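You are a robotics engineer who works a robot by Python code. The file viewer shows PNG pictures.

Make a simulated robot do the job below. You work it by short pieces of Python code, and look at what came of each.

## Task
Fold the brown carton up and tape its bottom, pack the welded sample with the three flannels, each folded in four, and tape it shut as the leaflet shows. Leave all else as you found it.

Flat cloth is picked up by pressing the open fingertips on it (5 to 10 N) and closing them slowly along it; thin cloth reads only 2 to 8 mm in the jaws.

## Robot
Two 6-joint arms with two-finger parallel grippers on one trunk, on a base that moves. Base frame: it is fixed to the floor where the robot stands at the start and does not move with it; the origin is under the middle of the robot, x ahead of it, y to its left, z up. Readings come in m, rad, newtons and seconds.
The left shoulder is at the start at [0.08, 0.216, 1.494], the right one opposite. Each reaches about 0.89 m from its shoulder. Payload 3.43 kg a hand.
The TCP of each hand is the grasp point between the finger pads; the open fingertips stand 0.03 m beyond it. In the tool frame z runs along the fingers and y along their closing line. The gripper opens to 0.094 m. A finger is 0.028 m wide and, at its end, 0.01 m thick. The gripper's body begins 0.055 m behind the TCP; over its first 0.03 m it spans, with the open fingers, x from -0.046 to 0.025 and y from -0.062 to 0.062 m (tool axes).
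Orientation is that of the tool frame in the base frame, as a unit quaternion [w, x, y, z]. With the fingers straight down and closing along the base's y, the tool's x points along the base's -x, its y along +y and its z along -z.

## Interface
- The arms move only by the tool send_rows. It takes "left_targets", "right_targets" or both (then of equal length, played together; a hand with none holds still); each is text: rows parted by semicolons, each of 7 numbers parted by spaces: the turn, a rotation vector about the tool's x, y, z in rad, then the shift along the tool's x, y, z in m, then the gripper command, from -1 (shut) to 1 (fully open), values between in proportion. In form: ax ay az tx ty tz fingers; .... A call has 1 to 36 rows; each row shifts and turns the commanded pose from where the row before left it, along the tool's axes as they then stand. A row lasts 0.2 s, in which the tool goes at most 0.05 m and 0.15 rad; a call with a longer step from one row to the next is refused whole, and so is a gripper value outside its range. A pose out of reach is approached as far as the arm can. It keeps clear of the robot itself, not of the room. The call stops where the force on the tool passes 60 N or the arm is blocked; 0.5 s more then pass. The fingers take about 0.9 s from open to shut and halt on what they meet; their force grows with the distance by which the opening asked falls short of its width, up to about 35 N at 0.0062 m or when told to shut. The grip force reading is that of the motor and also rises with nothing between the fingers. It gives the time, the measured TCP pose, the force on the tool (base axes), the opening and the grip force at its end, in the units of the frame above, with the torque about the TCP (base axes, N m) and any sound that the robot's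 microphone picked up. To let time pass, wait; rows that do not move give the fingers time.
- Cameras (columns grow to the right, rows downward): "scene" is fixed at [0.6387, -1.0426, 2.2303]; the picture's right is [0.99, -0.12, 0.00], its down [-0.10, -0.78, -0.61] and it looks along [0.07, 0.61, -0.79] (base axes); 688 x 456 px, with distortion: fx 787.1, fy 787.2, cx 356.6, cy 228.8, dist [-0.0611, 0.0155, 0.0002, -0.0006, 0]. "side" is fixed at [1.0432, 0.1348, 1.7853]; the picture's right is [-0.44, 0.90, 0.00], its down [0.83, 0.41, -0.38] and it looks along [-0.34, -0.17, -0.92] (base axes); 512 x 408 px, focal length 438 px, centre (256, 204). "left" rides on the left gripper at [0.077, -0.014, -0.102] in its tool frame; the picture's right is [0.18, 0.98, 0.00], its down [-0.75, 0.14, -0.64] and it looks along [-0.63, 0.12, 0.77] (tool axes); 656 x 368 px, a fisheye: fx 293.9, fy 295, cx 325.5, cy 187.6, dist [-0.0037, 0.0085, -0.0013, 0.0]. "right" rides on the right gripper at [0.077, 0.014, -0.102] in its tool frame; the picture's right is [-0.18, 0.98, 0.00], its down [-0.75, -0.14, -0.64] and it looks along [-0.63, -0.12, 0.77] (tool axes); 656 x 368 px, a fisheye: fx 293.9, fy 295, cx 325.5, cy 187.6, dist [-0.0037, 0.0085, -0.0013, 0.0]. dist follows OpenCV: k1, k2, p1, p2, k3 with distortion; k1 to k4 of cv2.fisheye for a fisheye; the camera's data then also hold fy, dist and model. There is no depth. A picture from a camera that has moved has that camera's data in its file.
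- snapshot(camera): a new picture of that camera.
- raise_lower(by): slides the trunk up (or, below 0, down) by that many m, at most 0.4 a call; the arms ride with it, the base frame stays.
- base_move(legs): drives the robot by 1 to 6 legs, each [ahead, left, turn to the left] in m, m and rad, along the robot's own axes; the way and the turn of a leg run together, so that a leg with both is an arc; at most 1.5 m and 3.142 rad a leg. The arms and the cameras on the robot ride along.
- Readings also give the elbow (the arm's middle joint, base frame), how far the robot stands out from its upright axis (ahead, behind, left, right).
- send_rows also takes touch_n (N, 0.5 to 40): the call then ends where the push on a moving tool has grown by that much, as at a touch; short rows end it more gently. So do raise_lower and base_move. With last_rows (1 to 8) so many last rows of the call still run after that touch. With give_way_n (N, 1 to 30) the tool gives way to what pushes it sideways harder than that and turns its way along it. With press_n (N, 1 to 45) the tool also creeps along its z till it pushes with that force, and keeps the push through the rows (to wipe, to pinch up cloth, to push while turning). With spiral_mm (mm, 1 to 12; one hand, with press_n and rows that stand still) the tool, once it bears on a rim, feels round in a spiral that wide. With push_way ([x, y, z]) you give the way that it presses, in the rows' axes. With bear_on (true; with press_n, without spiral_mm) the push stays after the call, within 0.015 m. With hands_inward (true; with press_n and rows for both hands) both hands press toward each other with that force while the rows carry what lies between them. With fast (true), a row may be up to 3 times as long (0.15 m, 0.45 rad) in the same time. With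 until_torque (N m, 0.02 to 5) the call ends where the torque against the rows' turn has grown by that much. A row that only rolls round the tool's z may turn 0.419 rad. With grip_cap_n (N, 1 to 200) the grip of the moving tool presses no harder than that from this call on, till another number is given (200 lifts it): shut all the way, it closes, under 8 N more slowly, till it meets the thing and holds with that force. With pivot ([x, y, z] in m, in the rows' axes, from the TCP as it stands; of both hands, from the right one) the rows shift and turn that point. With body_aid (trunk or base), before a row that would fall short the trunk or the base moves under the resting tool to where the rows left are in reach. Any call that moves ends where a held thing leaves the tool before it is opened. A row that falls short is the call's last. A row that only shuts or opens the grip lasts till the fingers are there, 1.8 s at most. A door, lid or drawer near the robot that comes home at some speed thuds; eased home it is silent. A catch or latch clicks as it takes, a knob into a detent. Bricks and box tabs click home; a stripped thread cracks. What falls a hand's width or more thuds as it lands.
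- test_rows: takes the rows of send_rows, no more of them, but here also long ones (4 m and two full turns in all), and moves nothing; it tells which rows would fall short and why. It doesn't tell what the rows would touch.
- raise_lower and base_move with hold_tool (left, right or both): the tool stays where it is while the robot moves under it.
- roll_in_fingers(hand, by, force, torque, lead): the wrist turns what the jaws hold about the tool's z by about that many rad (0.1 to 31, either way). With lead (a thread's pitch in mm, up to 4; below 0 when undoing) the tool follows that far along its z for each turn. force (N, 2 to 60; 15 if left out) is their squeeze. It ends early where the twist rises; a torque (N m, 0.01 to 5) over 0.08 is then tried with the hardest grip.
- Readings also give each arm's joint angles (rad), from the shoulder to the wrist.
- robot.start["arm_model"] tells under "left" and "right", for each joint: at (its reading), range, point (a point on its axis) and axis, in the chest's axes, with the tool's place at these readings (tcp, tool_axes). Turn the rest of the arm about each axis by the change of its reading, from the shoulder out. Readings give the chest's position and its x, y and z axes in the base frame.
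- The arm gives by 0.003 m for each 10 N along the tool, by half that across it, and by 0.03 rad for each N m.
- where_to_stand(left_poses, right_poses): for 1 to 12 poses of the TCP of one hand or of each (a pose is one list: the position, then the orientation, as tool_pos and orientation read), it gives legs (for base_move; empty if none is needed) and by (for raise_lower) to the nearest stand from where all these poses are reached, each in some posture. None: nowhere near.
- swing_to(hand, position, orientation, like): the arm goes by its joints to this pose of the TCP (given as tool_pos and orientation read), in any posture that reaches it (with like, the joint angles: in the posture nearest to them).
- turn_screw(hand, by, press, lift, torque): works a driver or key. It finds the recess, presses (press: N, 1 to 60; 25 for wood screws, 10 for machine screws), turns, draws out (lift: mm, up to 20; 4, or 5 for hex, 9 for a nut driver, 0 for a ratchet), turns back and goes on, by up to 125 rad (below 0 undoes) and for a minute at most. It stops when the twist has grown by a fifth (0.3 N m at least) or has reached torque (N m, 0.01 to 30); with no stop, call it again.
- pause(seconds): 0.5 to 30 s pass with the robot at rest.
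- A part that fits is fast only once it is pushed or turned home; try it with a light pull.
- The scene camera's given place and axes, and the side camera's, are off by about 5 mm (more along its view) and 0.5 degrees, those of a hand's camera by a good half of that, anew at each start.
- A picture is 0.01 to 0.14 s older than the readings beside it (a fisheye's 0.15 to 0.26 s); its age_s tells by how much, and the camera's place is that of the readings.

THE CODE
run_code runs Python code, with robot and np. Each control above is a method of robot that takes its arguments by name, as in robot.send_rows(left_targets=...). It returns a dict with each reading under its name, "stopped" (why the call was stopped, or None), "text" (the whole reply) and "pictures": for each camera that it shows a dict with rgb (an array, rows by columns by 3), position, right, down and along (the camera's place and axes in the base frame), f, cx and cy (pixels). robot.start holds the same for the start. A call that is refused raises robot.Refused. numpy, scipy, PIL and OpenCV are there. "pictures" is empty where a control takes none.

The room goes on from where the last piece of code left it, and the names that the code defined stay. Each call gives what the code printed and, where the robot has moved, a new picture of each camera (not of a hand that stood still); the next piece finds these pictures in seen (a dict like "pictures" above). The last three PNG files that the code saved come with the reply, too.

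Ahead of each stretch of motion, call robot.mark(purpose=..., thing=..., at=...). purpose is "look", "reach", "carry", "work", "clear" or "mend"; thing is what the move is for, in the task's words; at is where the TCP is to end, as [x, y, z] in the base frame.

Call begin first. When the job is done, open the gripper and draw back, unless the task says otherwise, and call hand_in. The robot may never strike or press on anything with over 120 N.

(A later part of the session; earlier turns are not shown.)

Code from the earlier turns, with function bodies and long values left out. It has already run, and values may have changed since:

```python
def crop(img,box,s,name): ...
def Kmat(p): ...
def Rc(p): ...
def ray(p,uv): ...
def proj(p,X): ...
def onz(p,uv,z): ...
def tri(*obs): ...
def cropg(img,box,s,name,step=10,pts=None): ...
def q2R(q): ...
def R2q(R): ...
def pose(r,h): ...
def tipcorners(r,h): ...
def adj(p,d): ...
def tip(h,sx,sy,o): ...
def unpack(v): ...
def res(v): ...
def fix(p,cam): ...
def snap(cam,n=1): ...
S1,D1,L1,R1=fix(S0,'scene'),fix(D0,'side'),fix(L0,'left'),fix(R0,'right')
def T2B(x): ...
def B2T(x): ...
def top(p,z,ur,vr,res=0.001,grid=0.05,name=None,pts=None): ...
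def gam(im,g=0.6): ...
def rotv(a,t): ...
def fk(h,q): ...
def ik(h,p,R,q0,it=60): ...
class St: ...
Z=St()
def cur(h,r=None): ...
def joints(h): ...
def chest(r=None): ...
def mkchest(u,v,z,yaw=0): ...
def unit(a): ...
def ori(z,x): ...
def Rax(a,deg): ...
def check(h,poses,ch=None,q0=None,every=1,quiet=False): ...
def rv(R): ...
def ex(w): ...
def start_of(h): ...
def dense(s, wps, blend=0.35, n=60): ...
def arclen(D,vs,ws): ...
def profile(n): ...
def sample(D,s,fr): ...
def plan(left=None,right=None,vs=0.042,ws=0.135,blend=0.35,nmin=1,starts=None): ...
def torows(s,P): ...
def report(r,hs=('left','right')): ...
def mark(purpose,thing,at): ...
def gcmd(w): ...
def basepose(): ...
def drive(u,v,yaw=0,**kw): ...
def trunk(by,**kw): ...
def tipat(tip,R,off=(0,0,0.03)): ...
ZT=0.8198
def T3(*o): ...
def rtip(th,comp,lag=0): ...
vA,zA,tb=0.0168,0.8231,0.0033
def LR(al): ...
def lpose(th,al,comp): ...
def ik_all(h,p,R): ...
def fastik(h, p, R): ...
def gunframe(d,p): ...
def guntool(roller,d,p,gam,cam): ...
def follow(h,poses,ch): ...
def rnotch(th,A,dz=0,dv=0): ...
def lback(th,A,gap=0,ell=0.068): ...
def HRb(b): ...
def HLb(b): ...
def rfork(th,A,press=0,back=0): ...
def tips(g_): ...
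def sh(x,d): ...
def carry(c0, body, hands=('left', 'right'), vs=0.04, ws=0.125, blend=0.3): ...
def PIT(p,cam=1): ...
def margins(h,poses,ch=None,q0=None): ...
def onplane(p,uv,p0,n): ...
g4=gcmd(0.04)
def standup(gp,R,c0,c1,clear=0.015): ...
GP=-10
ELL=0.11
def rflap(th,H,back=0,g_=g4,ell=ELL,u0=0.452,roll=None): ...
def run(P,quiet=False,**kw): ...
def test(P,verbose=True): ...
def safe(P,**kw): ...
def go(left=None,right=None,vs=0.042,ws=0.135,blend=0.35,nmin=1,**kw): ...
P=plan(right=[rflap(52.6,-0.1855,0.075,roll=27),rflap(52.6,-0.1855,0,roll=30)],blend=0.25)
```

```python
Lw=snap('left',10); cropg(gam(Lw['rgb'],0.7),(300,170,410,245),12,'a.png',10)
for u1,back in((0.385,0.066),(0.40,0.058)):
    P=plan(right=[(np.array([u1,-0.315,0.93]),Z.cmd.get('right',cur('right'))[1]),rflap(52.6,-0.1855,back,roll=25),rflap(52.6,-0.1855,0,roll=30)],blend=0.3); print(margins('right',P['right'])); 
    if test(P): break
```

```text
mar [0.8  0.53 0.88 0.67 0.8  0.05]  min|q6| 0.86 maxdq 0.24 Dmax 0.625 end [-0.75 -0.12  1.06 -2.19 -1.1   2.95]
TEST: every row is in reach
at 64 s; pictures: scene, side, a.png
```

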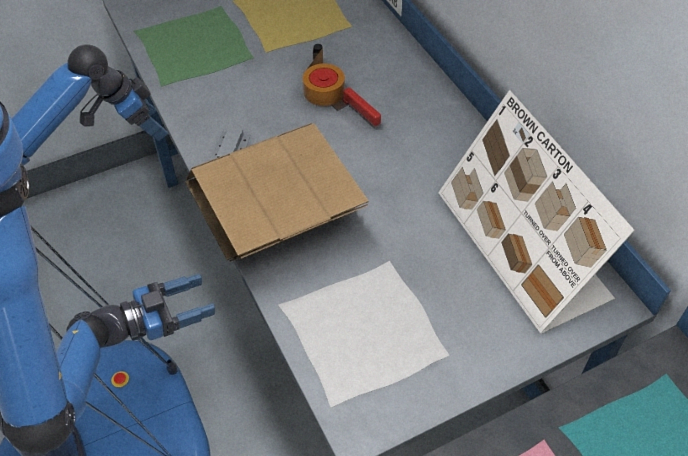

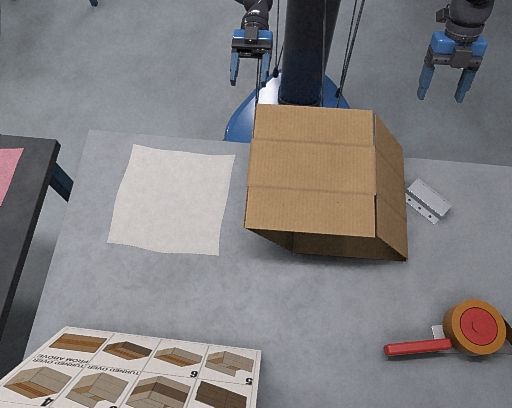

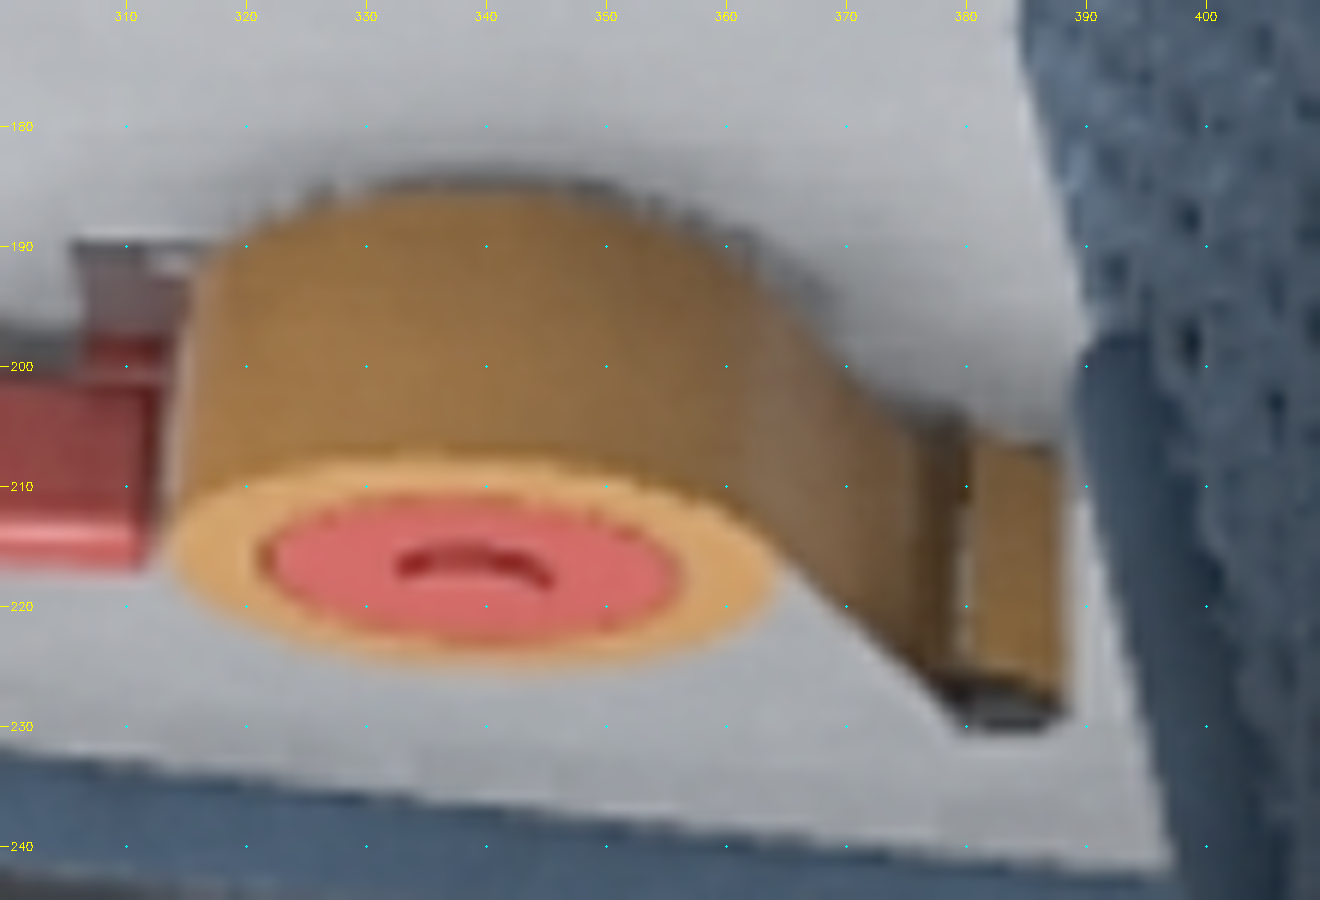

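```python
r=run(P)
```

```text
t=66.4 stopped=None
 r p=[ 0.4754 -0.254   0.9094] F=[-2.  -0.7  0.8] T=[0.16 0.49 0.22] gap=0.0397 fg=0.0 q=[-0.75 -0.12  1.05 -2.19 -1.11  2.95] dev=[-0.6 -0.4 -0.1] 0.006
 right joints allow a turn about the tool's z of: [0.0, -5.934] | stops so far: 1, the hardest at 66 N
at 66 s; pictures: scene, right, side
```

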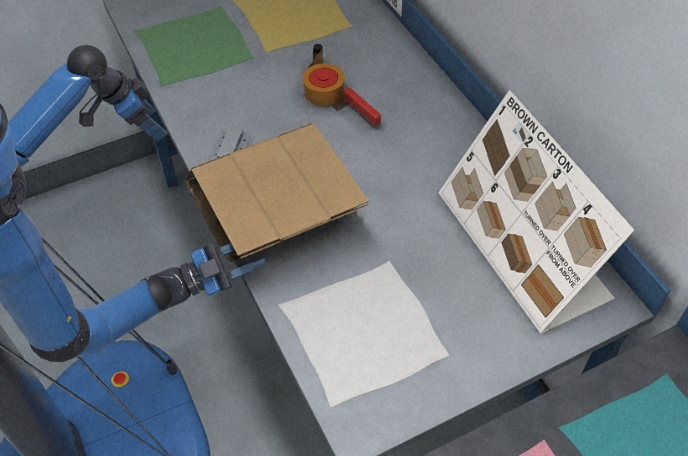

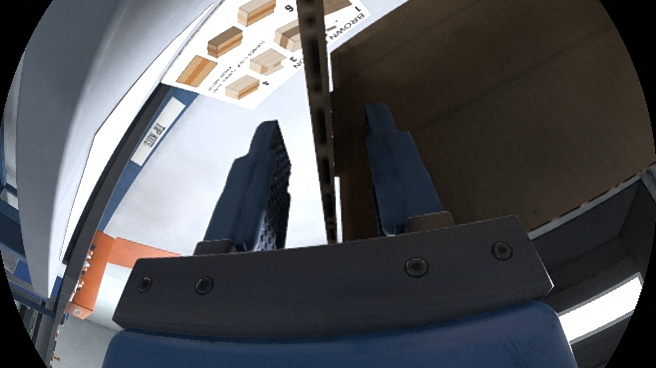

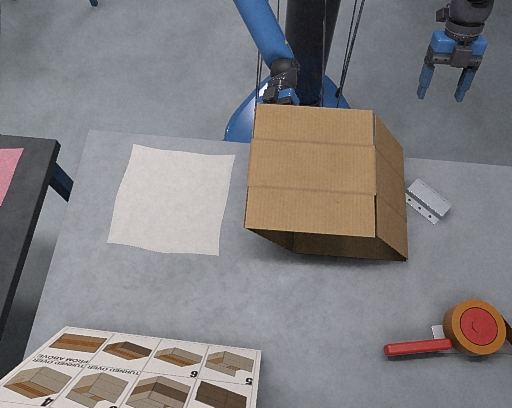

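```python
pr,Rr=Z.cmd['right']
mark('work','brown carton',rflap(90,-0.30,u0=0.47)[0])
r=run({'right':[(pr,Rr,-0.6),(pr+[0,0,0.001],Rr,-1),(pr+[0,0,0.004],Rr,-1),(pr+[0,0,0.008],Rr,-1)]})
gl=np.array([0.494,-0.30+0.2616,zA+ELL])
Wr=[rflap(th,np.interp(th,[60,90],[-0.198,-0.30]),g_=-1,u0=np.interp(th,[60,90],[0.452,0.47])) for th in(66,72,78,84,90)]
Wr=[sh(w,[0,0,0.001]) for w in Wr]
P=plan(right=Wr,left=[(np.array([0.405,-0.005,1.02]),PIT(48)),(np.array([0.40,-0.06,0.975]),PIT(12),g4),(gl-[0.085,0,0],PIT(GP),g4)])
for h in P: print(margins(h,P[h]))
r=safe(P)
```

```text
t=68.1 stopped=None
 r p=[ 0.4757 -0.2533  0.917 ] F=[-0.8 -0.  -1.4] T=[ 0.13  0.18 -0.12] gap=0.0070 fg=35.2 q=[-0.75 -0.15  1.12 -2.17 -1.08  2.92] dev=[-0.3  0.3 -0.5] 0.005
 right joints allow a turn about the tool's z of: [0.0, -5.934] | stops so far: 1, the hardest at 66 N
mar [1.02 0.53 0.17 0.58 0.48 0.53]  min|q6| 0.75 maxdq 0.35 Dmax 0.577 end [-0.71 -0.41  1.35 -2.29 -1.06  2.47]
mar [1.12 0.93 1.08 0.3  0.93 0.1 ]  min|q6| 0.85 maxdq 0.04 Dmax 0.616 end [-0.45 -0.23  1.23 -2.56 -0.85  2.65]
t=71.1 stopped=None
 l p=[ 0.4088 -0.0381  0.9333] F=[0.  0.9 0.6] T=[-0.13  0.    0.2 ] gap=0.0395 fg=0.0 q=[-0.72 -0.41  1.36 -2.28 -1.06  2.47] dev=[-0.2  0.3  0.2] 0.004
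 r p=[ 0.4933 -0.3009  0.934 ] F=[-0.7  0.5  0.7] T=[ 0.35  0.39 -0.16] gap=0.0070 fg=35.3 q=[-0.46 -0.23  1.23 -2.55 -0.85  2.64] dev=[-0.7  0.7 -0.1] 0.002
 left joints allow a turn about the tool's z of: [5.411, -0.524] | right joints allow a turn about the tool's z of: [0.349, -5.585] | stops so far: 1, the hardest at 66 N
at 71 s; pictures: scene, right, left, side
```

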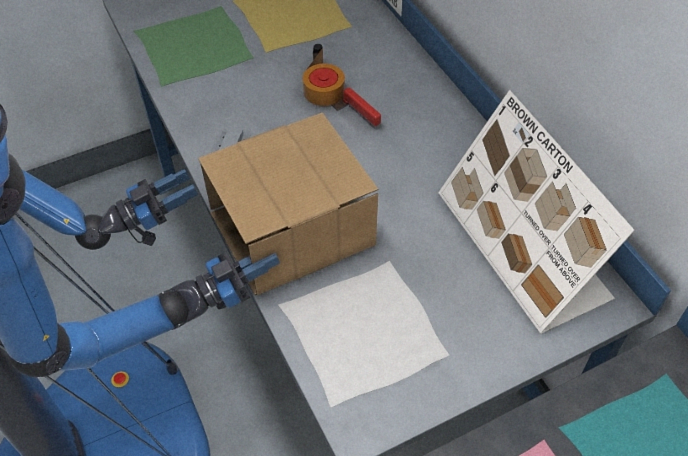

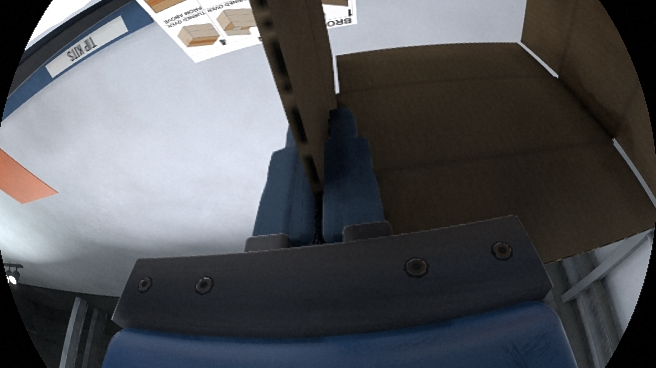

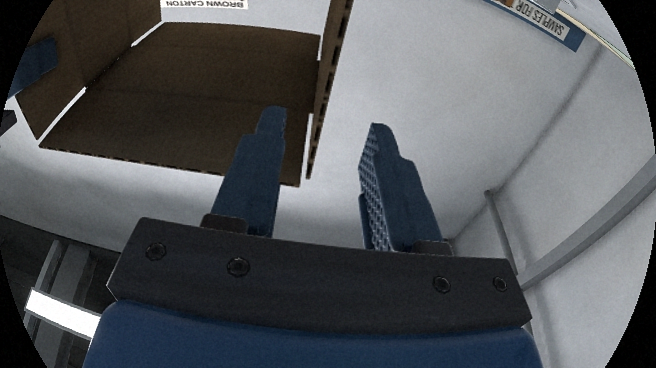

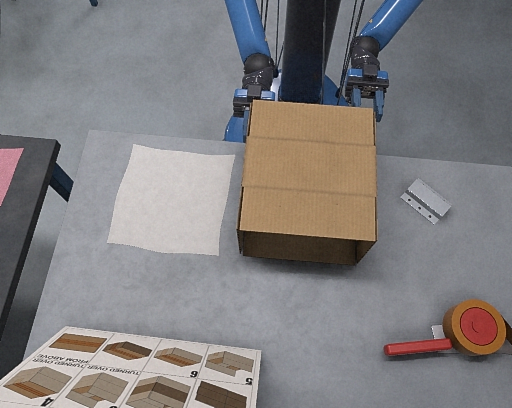

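```python
S=snap('scene',3); D=snap('side',3); Lw=snap('left',3)
cropg(S['rgb'],(180,100,400,305),5,'a.png',10)
cropg(D['rgb'],(220,85,460,280),5,'b.png',10)
print(onplane(Lw,[(308.5,178),(318,130),(335,60),(348,3)],[0.468,0,0],[1,0,0]))
```

```text
[[ 0.468  -0.0381  1.002 ]
 [ 0.468  -0.0388  0.9571]
 [ 0.468  -0.0383  0.9088]
 [ 0.468  -0.0387  0.8771]]
at 71 s; pictures: a.png, b.png
```

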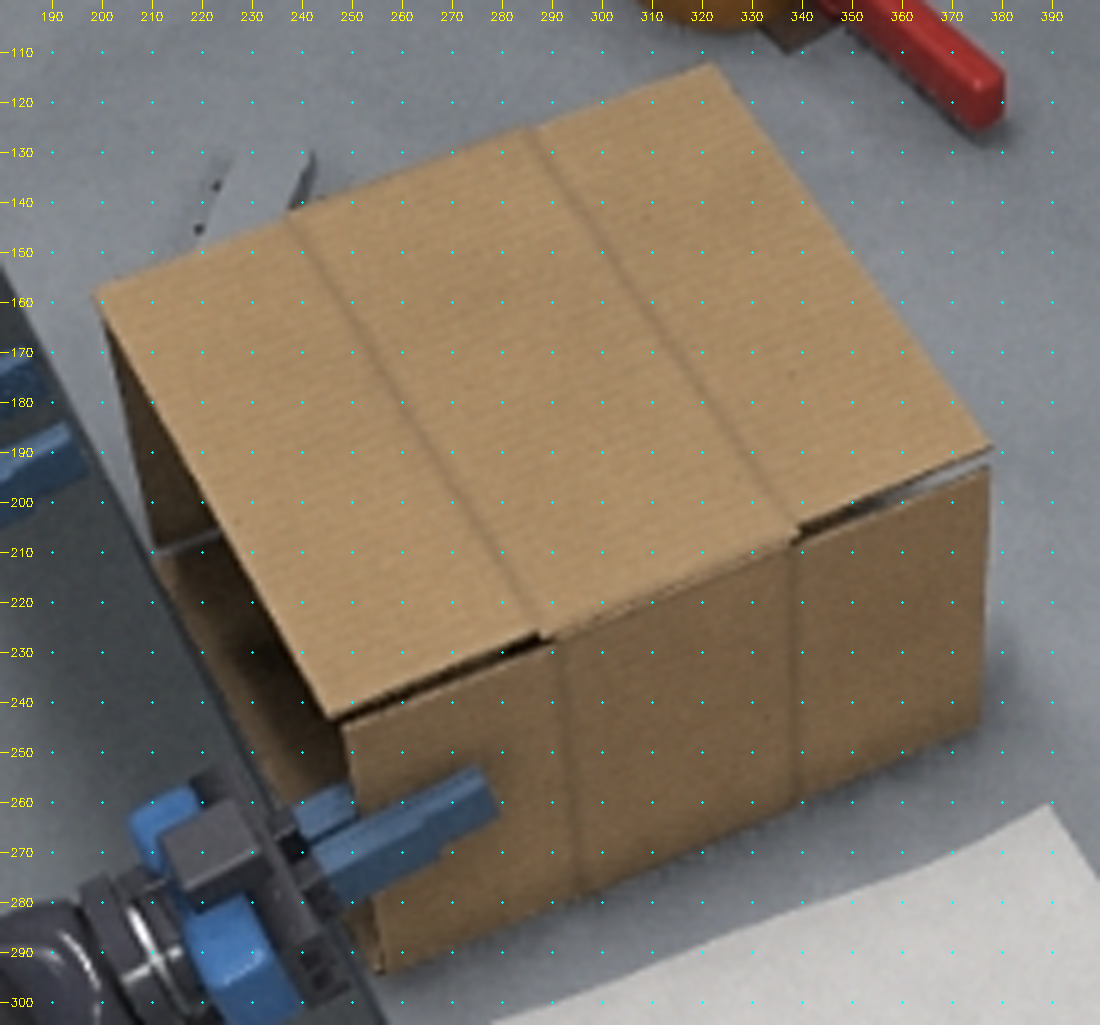

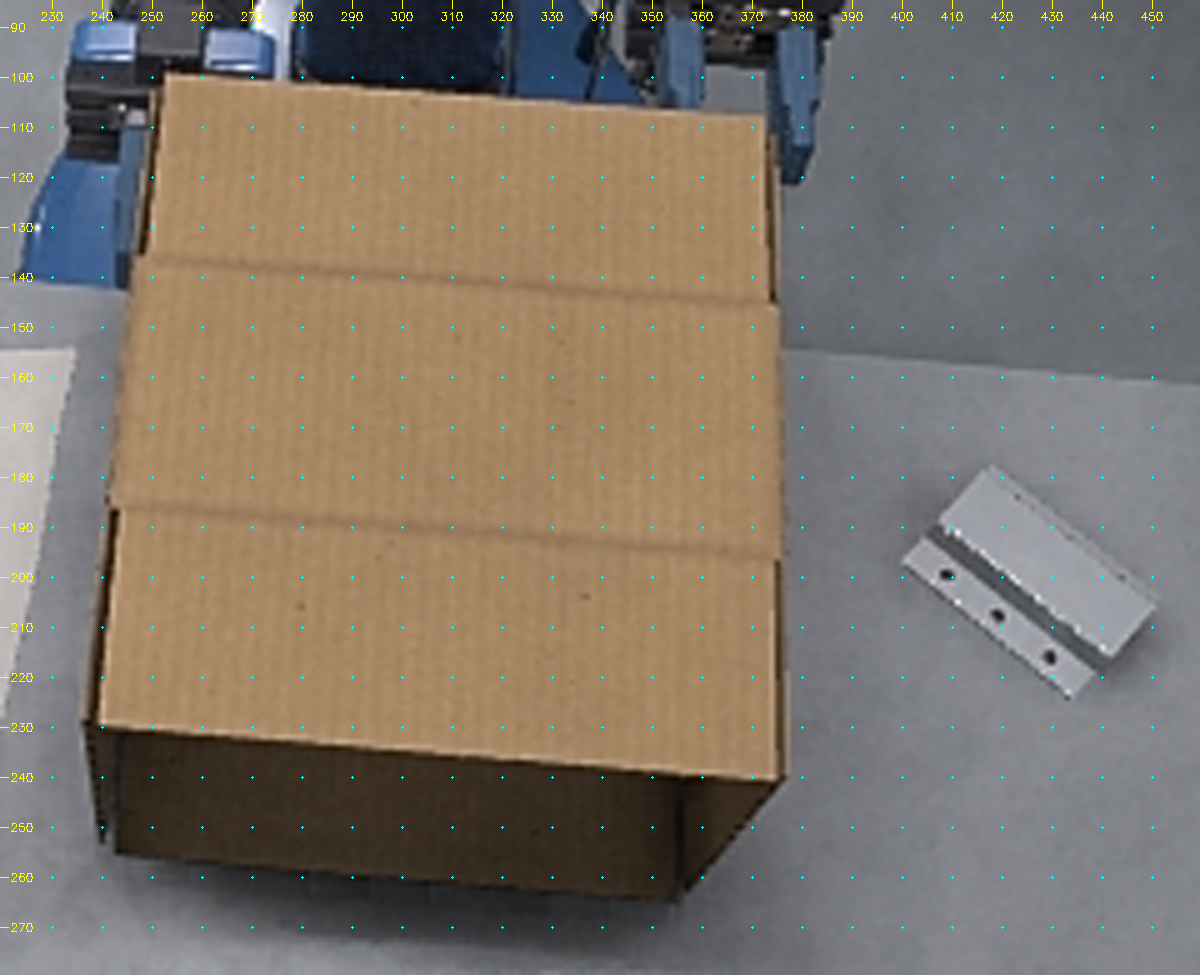

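```python
for a,b in(((378,188.7),(239.5,229.5)),((322,112),(375,240.5)),((198.5,157.5),(372.5,108)),((246,242.5),(253,99))): print(T3((S,a),(D,b)))
gl=np.array([0.490,-0.0385,0.933]); mark('reach','brown carton',gl)
P=plan(left=[(gl,PIT(GP),gcmd(0.03))]); P['left']+=[(gl,PIT(GP),-1)]
r=safe(P); report(r,('right',))
```

```text
(array([ 0.7598, -0.2937,  1.0052]), [0.0007, 0.0007])
(array([ 0.7559, -0.0402,  1.0056]), [0.0002, 0.0002])
(array([ 0.4636, -0.045 ,  1.0075]), [0.0005, 0.0005])
(array([ 0.4668, -0.2984,  1.0078]), [0.001, 0.001])
t=72.5 stopped=None
 l p=[ 0.4896 -0.038   0.9339] F=[-0.2  1.8  0.8] T=[ 0.2  -0.05 -0.22] gap=0.0069 fg=35.3 q=[-0.43 -0.26  1.25 -2.54 -0.86  2.64] dev=[-0.4  0.5  0.9] 0.001
 left joints allow a turn about the tool's z of: [5.585, -0.349] | stops so far: 1, the hardest at 66 N
t=72.5 stopped=None
 r p=[ 0.4937 -0.301   0.9339] F=[-1.   0.3  0.5] T=[0.31 0.32 0.01] gap=0.0070 fg=34.8 q=[-0.46 -0.23  1.23 -2.55 -0.85  2.64] dev=[-0.3  0.6 -0.2] 0.002
 left joints allow a turn about the tool's z of: [5.585, -0.349] | stops so far: 1, the hardest at 66 N
at 72 s; pictures: scene, left, side
```

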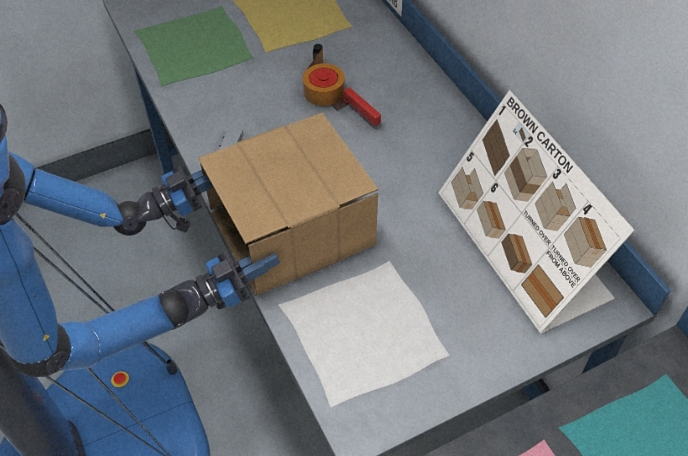

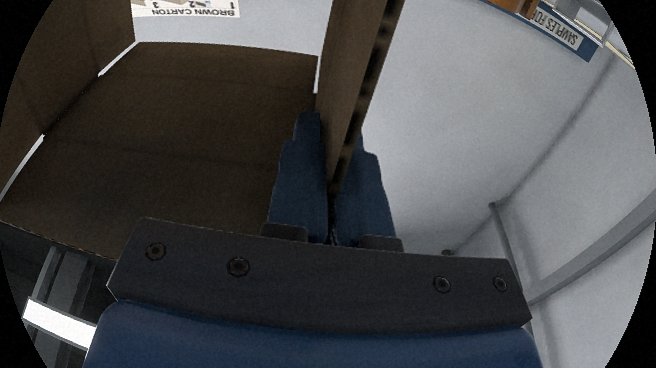

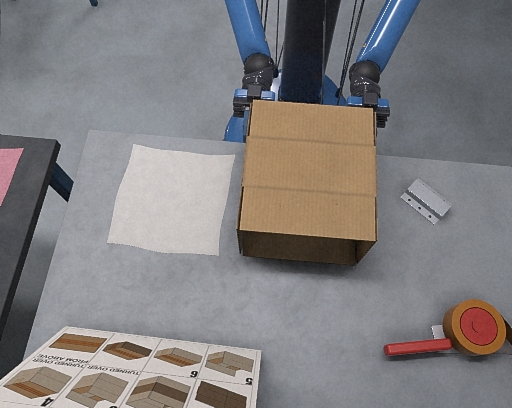

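```python
def jtrack(h,poses,ch=None,q0=None):
    c,C=ch or chest(); q=joints(h) if q0 is None else np.array(q0); Q=[]
    for x in poses:
        s,D=fastik(h,C.T@(x[0]-c),C.T@x[1])
        if s:
            for a in s:
                for k in(3,5): a[k]+=2*np.pi*np.round((q[k]-a[k])/(2*np.pi))
            q=min(s,key=lambda a:np.abs(a-q).sum())
        Q.append(q)
    return np.array(Q)
def carry(c0,body,hands=('left','right'),vs=0.04,ws=0.125,blend=0.3,js=0.22):
    D=dense((np.array(c0,float),np.eye(3),0),[(b[0],b[1],0) for b in body],blend)
    H={h:[(c+Q@(Z.cmd[h][0]-c0),Q@Z.cmd[h][1],Z.g[h]) for c,Q,_ in D] for h in hands}
    ds=[np.diff(arclen(H[h],vs,ws)) for h in hands]+[np.abs(np.diff(jtrack(h,H[h]),axis=0)).max(1)/js for h in hands]
    s=np.r_[0,np.cumsum(np.max(ds,0))]; n=1
    while profile(n)[1]<s[-1]: n+=1
    B=sample(D,s,profile(n)[0])
    return {h:[(c+Q@(Z.cmd[h][0]-c0),Q@Z.cmd[h][1],Z.g[h]) for c,Q,_ in B] for h in hands},B
c0=np.array([0.6115,-0.1693,0.9135]); Yw=lambda f: Rax('z',-0.9*f)
cF=np.array([0.645,-0.16,ZT+0.1465+0.004])
body=[(c0+[0.002,0,0.027],Rax('v',3))]+[(np.r_[c0[:2]+(cF-c0)[:2]*f/88,ZT+0.1465*np.sin(np.radians(f))+0.0937*np.cos(np.radians(f))+0.02],Rax('v',f)@Yw(f/88)) for f in(15,30,45,60,75,88)]+[(cF,Rax('v',90)@Yw(1))]
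P,B=carry(c0,body); print(len(B))
for h in P: print(margins(h,P[h]))
mark('carry','brown carton',P['right'][-1][0])
r=safe(P)
```

```text
21
mar [1.44 0.75 0.35 0.35 0.09 0.4 ]  min|q6| 0.40 maxdq 0.22 Dmax 0.583 end [-0.11  0.55  1.52 -0.01 -1.89  0.13]
mar [1.42 0.79 0.38 0.34 0.11 0.4 ]  min|q6| 0.42 maxdq 0.22 Dmax 0.586 end [-0.21  0.59  1.45 -0.05 -1.87  0.17]
t=77.1 stopped=None
 l p=[ 0.6641 -0.0271  1.0896] F=[-0.8 -1.4  0.2] T=[ 0.13 -0.09  0.15] gap=0.0069 fg=35.0 q=[-0.11  0.55  1.52 -0.01 -1.89  0.13] dev=[-0.4  0.2 -0.1] 0.004
 r p=[ 0.6653 -0.2904  1.0897] F=[-0.8  1.3 -0.1] T=[0.13 0.01 0.09] gap=0.0070 fg=35.0 q=[-0.21  0.59  1.46 -0.05 -1.87  0.17] dev=[-0.3  0.  -0.2] 0.003
 left joints allow a turn about the tool's z of: [3.142, -2.793] | right joints allow a turn about the tool's z of: [2.793, -3.142] | stops so far: 1, the hardest at 66 N
at 77 s; pictures: scene, right, left, side
```

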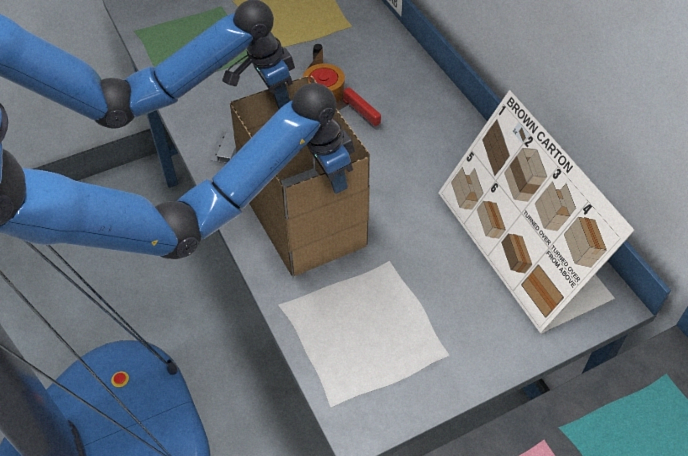

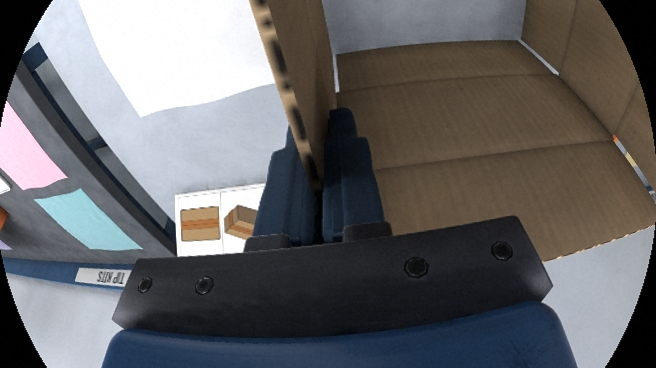

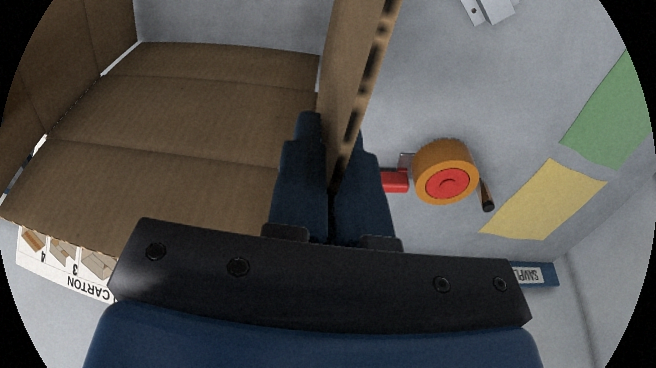

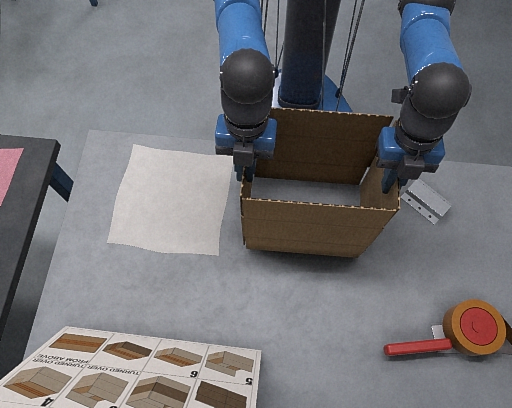

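```python
S=snap('scene',4); D=snap('side',4); Lw=snap('left',12); LG1=Lw
cropg(S['rgb'],(210,70,390,290),5,'a.png',10)
cropg(D['rgb'],(215,95,425,275),6,'b.png',10)
cropg(gam(Lw['rgb'],0.7),(380,125,510,225),11,'c.png',10)
```

```text
at 77 s; pictures: a.png, b.png, c.png
```

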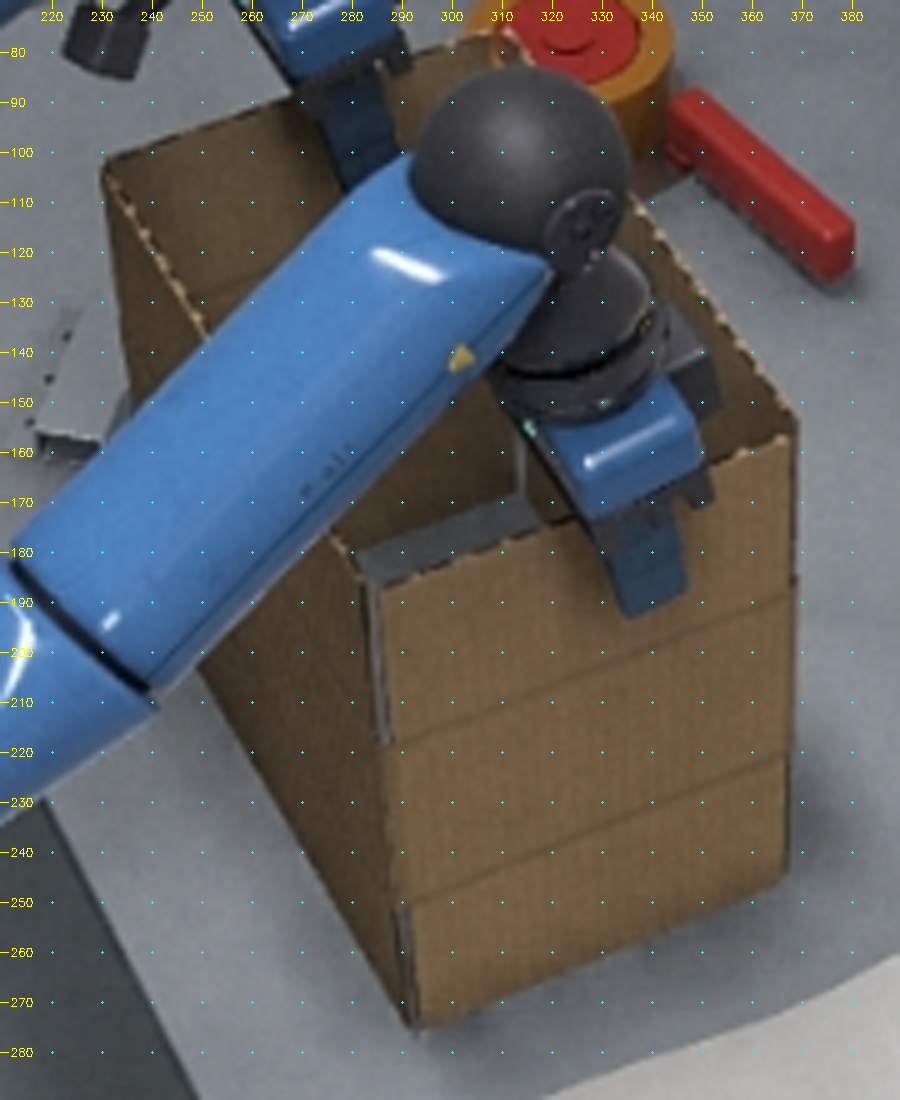

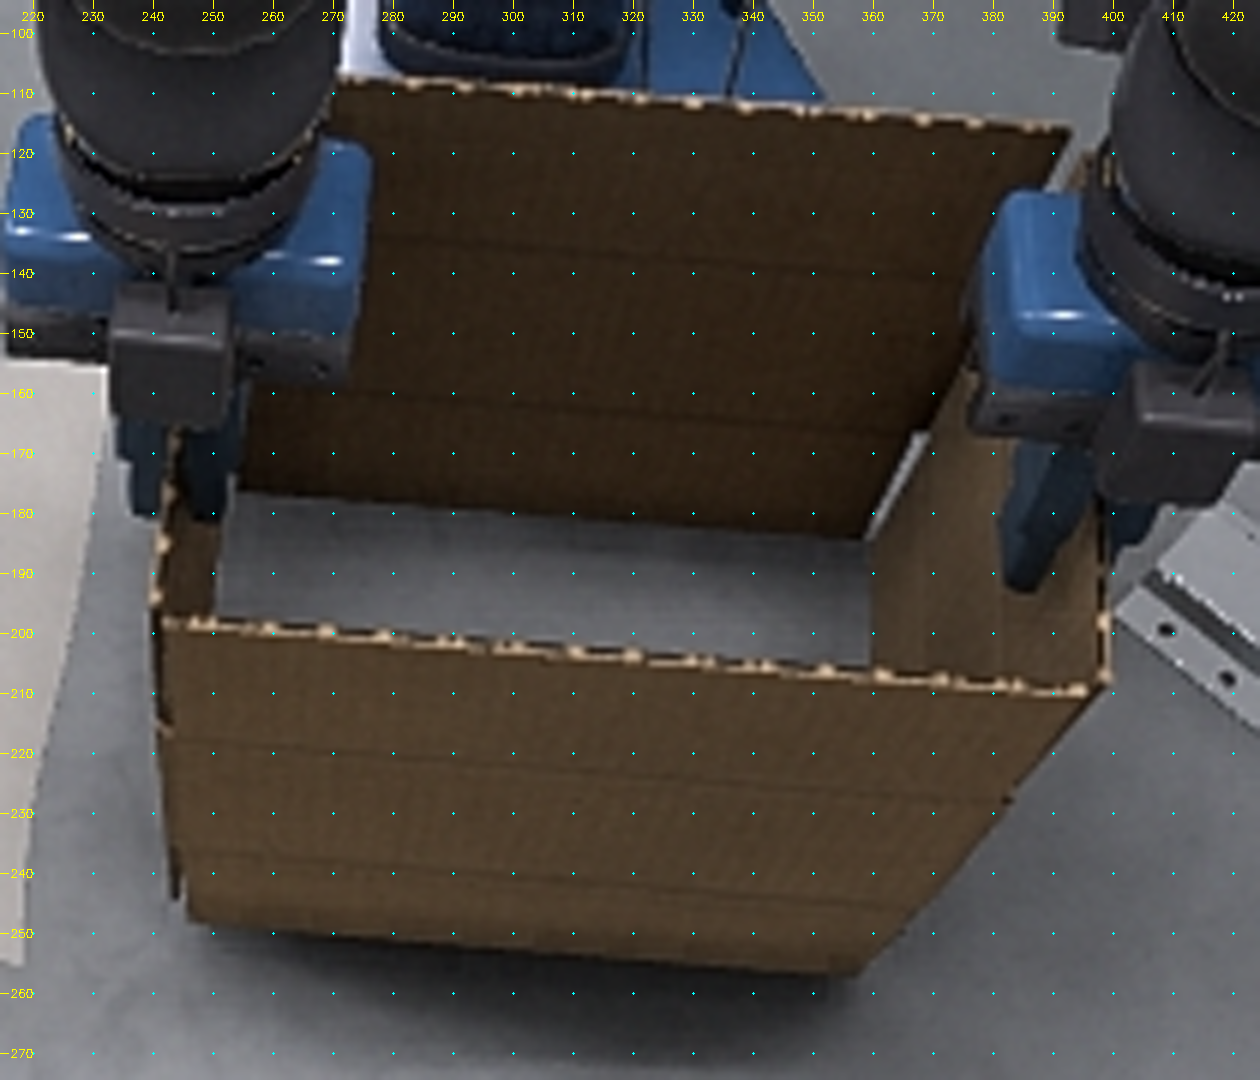

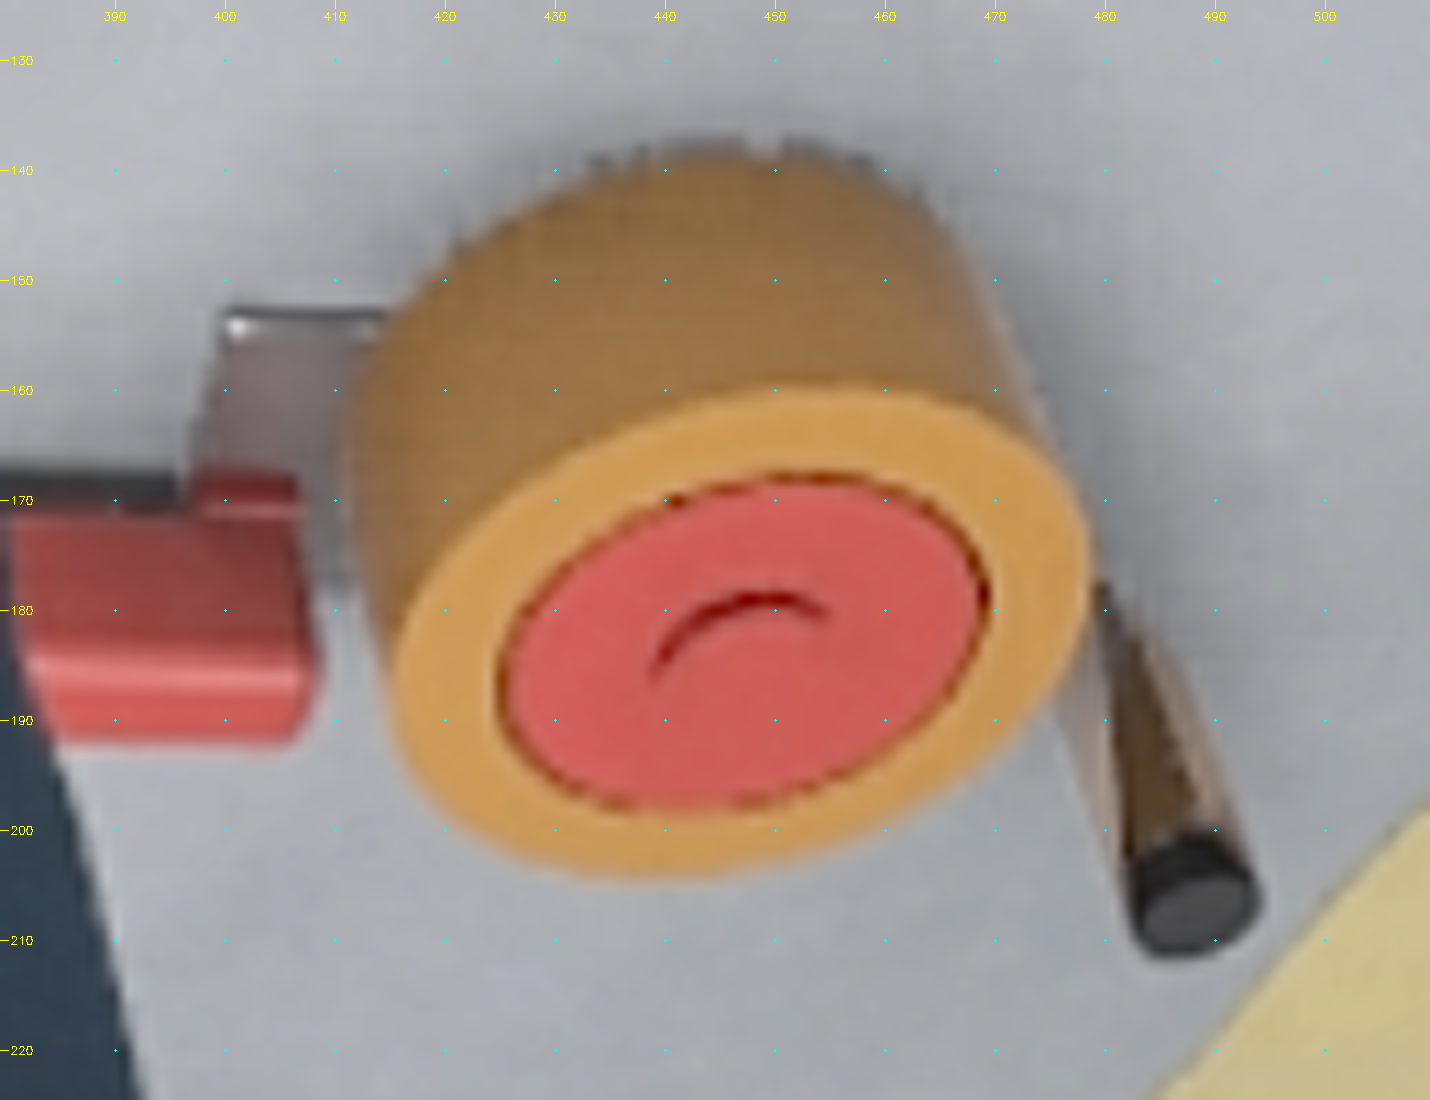

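```python
print('roller top',T3((S1,(317.5,46.5)),(LG1,(488.3,206.7))))
print('roll top centre',T3((S1,(323.2,77)),(LG1,(447,183)),(D1,(478.3,325.8))))
zr=0.873
print('roll rim',B2T(onz(LG1,[(415.3,186),(479,178),(450,159.5),(443,204.5)],zr)))
print('roller rim',B2T(onz(LG1,[(483,207.5),(494,206),(487,211.5)],0.879)))
print('plate',B2T(onz(LG1,[(399.8,153),(414,153)],0.8225)))
for a,b in(((369,153),(242,198.5)),((230.5,104),(392.5,116)),((312,76),(396,210)),((367,244),(243.5,244.5))): print(T3((S,a),(D,b)))
print(B2T(onz(D,[(246,248),(357,257.5),(358.5,184.5),(253.5,176)],0.824)), B2T(onz(S,[(292,275)],0.824)))
```

```text
roller top (array([0.9111, 0.3169, 0.8708]), [0.0009, 0.0009])
roll top centre (array([0.8706, 0.2001, 0.8719]), [0.0008, 0.0012, 0.0007])
roll rim [[0.888  0.1491 0.873 ]
 [0.8437 0.2469 0.873 ]
 [0.82   0.177  0.873 ]
 [0.9218 0.2189 0.873 ]]
roller rim [[0.9057 0.2963 0.879 ]
 [0.8968 0.3167 0.879 ]
 [0.9148 0.3126 0.879 ]]
plate [[0.8705 0.122  0.8225]
 [0.8644 0.1452 0.8225]]
(array([ 0.7415, -0.2872,  1.1139]), [0.0001, 0.0001])
(array([ 0.5541, -0.0354,  1.1138]), [0.0005, 0.0005])
(array([ 0.7381, -0.034 ,  1.114 ]), [0.0016, 0.0016])
(array([ 0.7359, -0.2939,  0.8308]), [0.0014, 0.0014])
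[[ 0.7404 -0.2868  0.824 ]
 [ 0.7376 -0.0349  0.824 ]
 [ 0.5549 -0.0335  0.824 ]
 [ 0.5575 -0.2882  0.824 ]] [ 0.5566 -0.2899  0.824 ]
at 77 s; pictures: none, as the robot has not moved
```

```python
CC=np.array([0.6475,-0.161]); zh=1.0185; WS=0.056; gs=gcmd(WS)
def sflap(sg,phi,r_=0.041):
    t=np.radians(phi); tilt=np.interp(phi,[0,70,100,135],[0,15,15,8]); pit=np.interp(phi,[0,60,135],[80,82,87])
    R=Rax('u',-sg*tilt)@PIT(pit)
    e=np.array([0,-sg*np.sin(t),np.cos(t)]); n=np.array([0,sg*np.cos(t),np.sin(t)])
    c=np.array([0.670,CC[1]+sg*0.13,zh])+(r_+0.005)*e+0.010*n
    return (tipat(c,R,(0,sg*(WS/2+0.006),0.025)),R,gs)
print(sflap(1,0)[0],Z.cmd['left'][0],sflap(-1,0)[0],Z.cmd['right'][0])
mark('carry','brown carton',Z.cmd['right'][0]-[0,0,0.002])
r=run({h:[(Z.cmd[h][0]-[0,0,0.002],Z.cmd[h][1],-1),(Z.cmd[h][0]-[0,0,0.002],Z.cmd[h][1],gs)] for h in('left','right')})
mark('work','short flaps of the brown carton',sflap(-1,130)[0])
P=plan(left=[sflap(1,a) for a in range(0,91,10)],right=[sflap(-1,a) for a in range(0,91,10)],vs=0.016)
for h in P: print(margins(h,P[h]))
r=safe(P)
```

```text
[ 0.6657 -0.055   1.0891] [ 0.6645 -0.0273  1.0897] [ 0.6657 -0.267   1.0891] [ 0.6656 -0.2904  1.0899]
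t=78.3 stopped=None
 l p=[ 0.6646 -0.0277  1.0874] F=[-1.3 -0.3  0.6] T=[ 0.13 -0.28  0.11] gap=0.0560 fg=0.0 q=[-0.12  0.55  1.52 -0.01 -1.89  0.13] dev=[ 0.1 -0.3 -0.3] 0.002
 r p=[ 0.6657 -0.2906  1.0869] F=[-1.   0.7  1.1] T=[ 0.07 -0.08  0.07] gap=0.0565 fg=0.1 q=[-0.21  0.58  1.45 -0.05 -1.87  0.17] dev=[ 0.1 -0.1 -1. ] 0.004
 left joints allow a turn about the tool's z of: [3.142, -2.793] | right joints allow a turn about the tool's z of: [2.793, -3.142] | stops so far: 1, the hardest at 66 N
mar [1.7  1.58 1.06 2.62 0.12 2.74]  min|q6| 1.78 maxdq 0.09 Dmax 0.576 end [-0.16  0.58  1.36  0.24 -1.78  0.26]
mar [1.63 1.55 1.12 2.63 0.14 2.71]  min|q6| 1.75 maxdq 0.08 Dmax 0.587 end [-0.23  0.62  1.3   0.24 -1.75  0.29]
t=80.2 stopped=None
 l p=[ 0.667  -0.1016  1.065 ] F=[-0.2  5.7  4.3] T=[0.34 0.03 0.11] gap=0.0566 fg=2.1 q=[-0.16  0.58  1.37  0.23 -1.78  0.26] dev=[-0.3  1.8  3.7] 0.012
 r p=[ 0.6662 -0.221   1.065 ] F=[-2.2 -6.1  7.4] T=[-0.35  0.21  0.05] gap=0.0571 fg=2.1 q=[-0.23  0.62  1.3   0.22 -1.76  0.28] dev=[-1.2 -2.4  3.7] 0.011
 left joints allow a turn about the tool's z of: [3.142, -2.618] | right joints allow a turn about the tool's z of: [2.618, -3.142] | stops so far: 1, the hardest at 66 N
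at 80 s; pictures: scene, right, left, side
```

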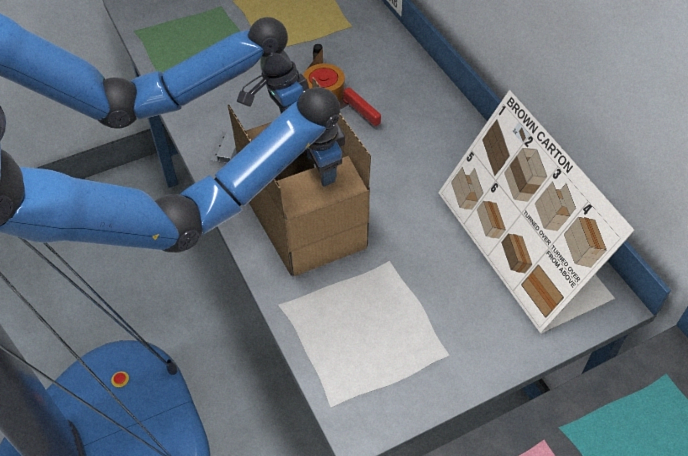

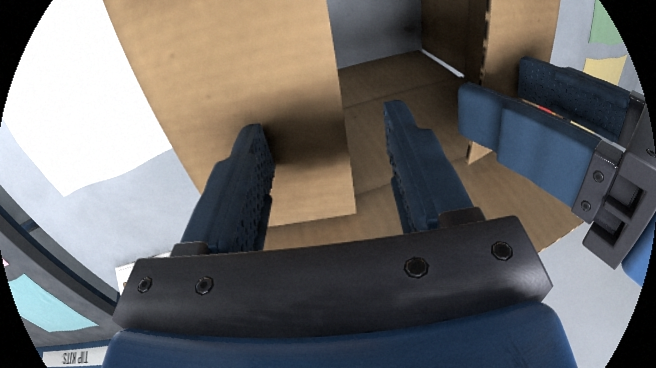

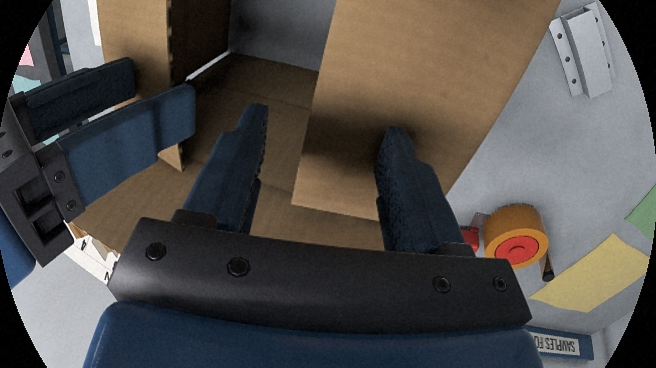

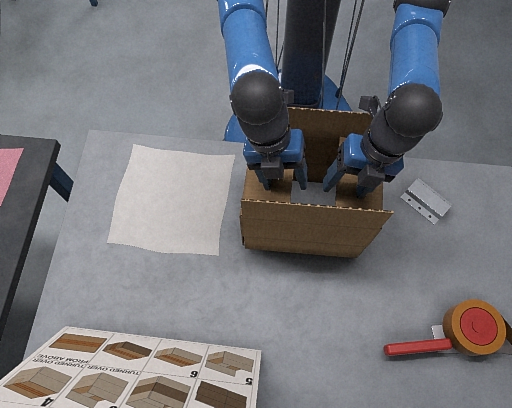

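```python
S=snap('scene',4); D=snap('side',4); Lw=snap('left',2); Rw=snap('right',2)
cropg(S['rgb'],(210,70,390,290),5,'a.png',10)
cropg(D['rgb'],(215,95,425,275),6,'b.png',10)
print('right flap tip corner',T3((Rw,(356,212.5)),(Lw,(183,169))))
print('left flap tip corner',T3((Lw,(292,205)),(Rw,(468,161))))
```

```text
right flap tip corner (array([ 0.731 , -0.2051,  1.0364]), [0.001, 0.001])
left flap tip corner (array([ 0.7233, -0.1198,  1.0365]), [0.0017, 0.0017])
at 80 s; pictures: a.png, b.png
```

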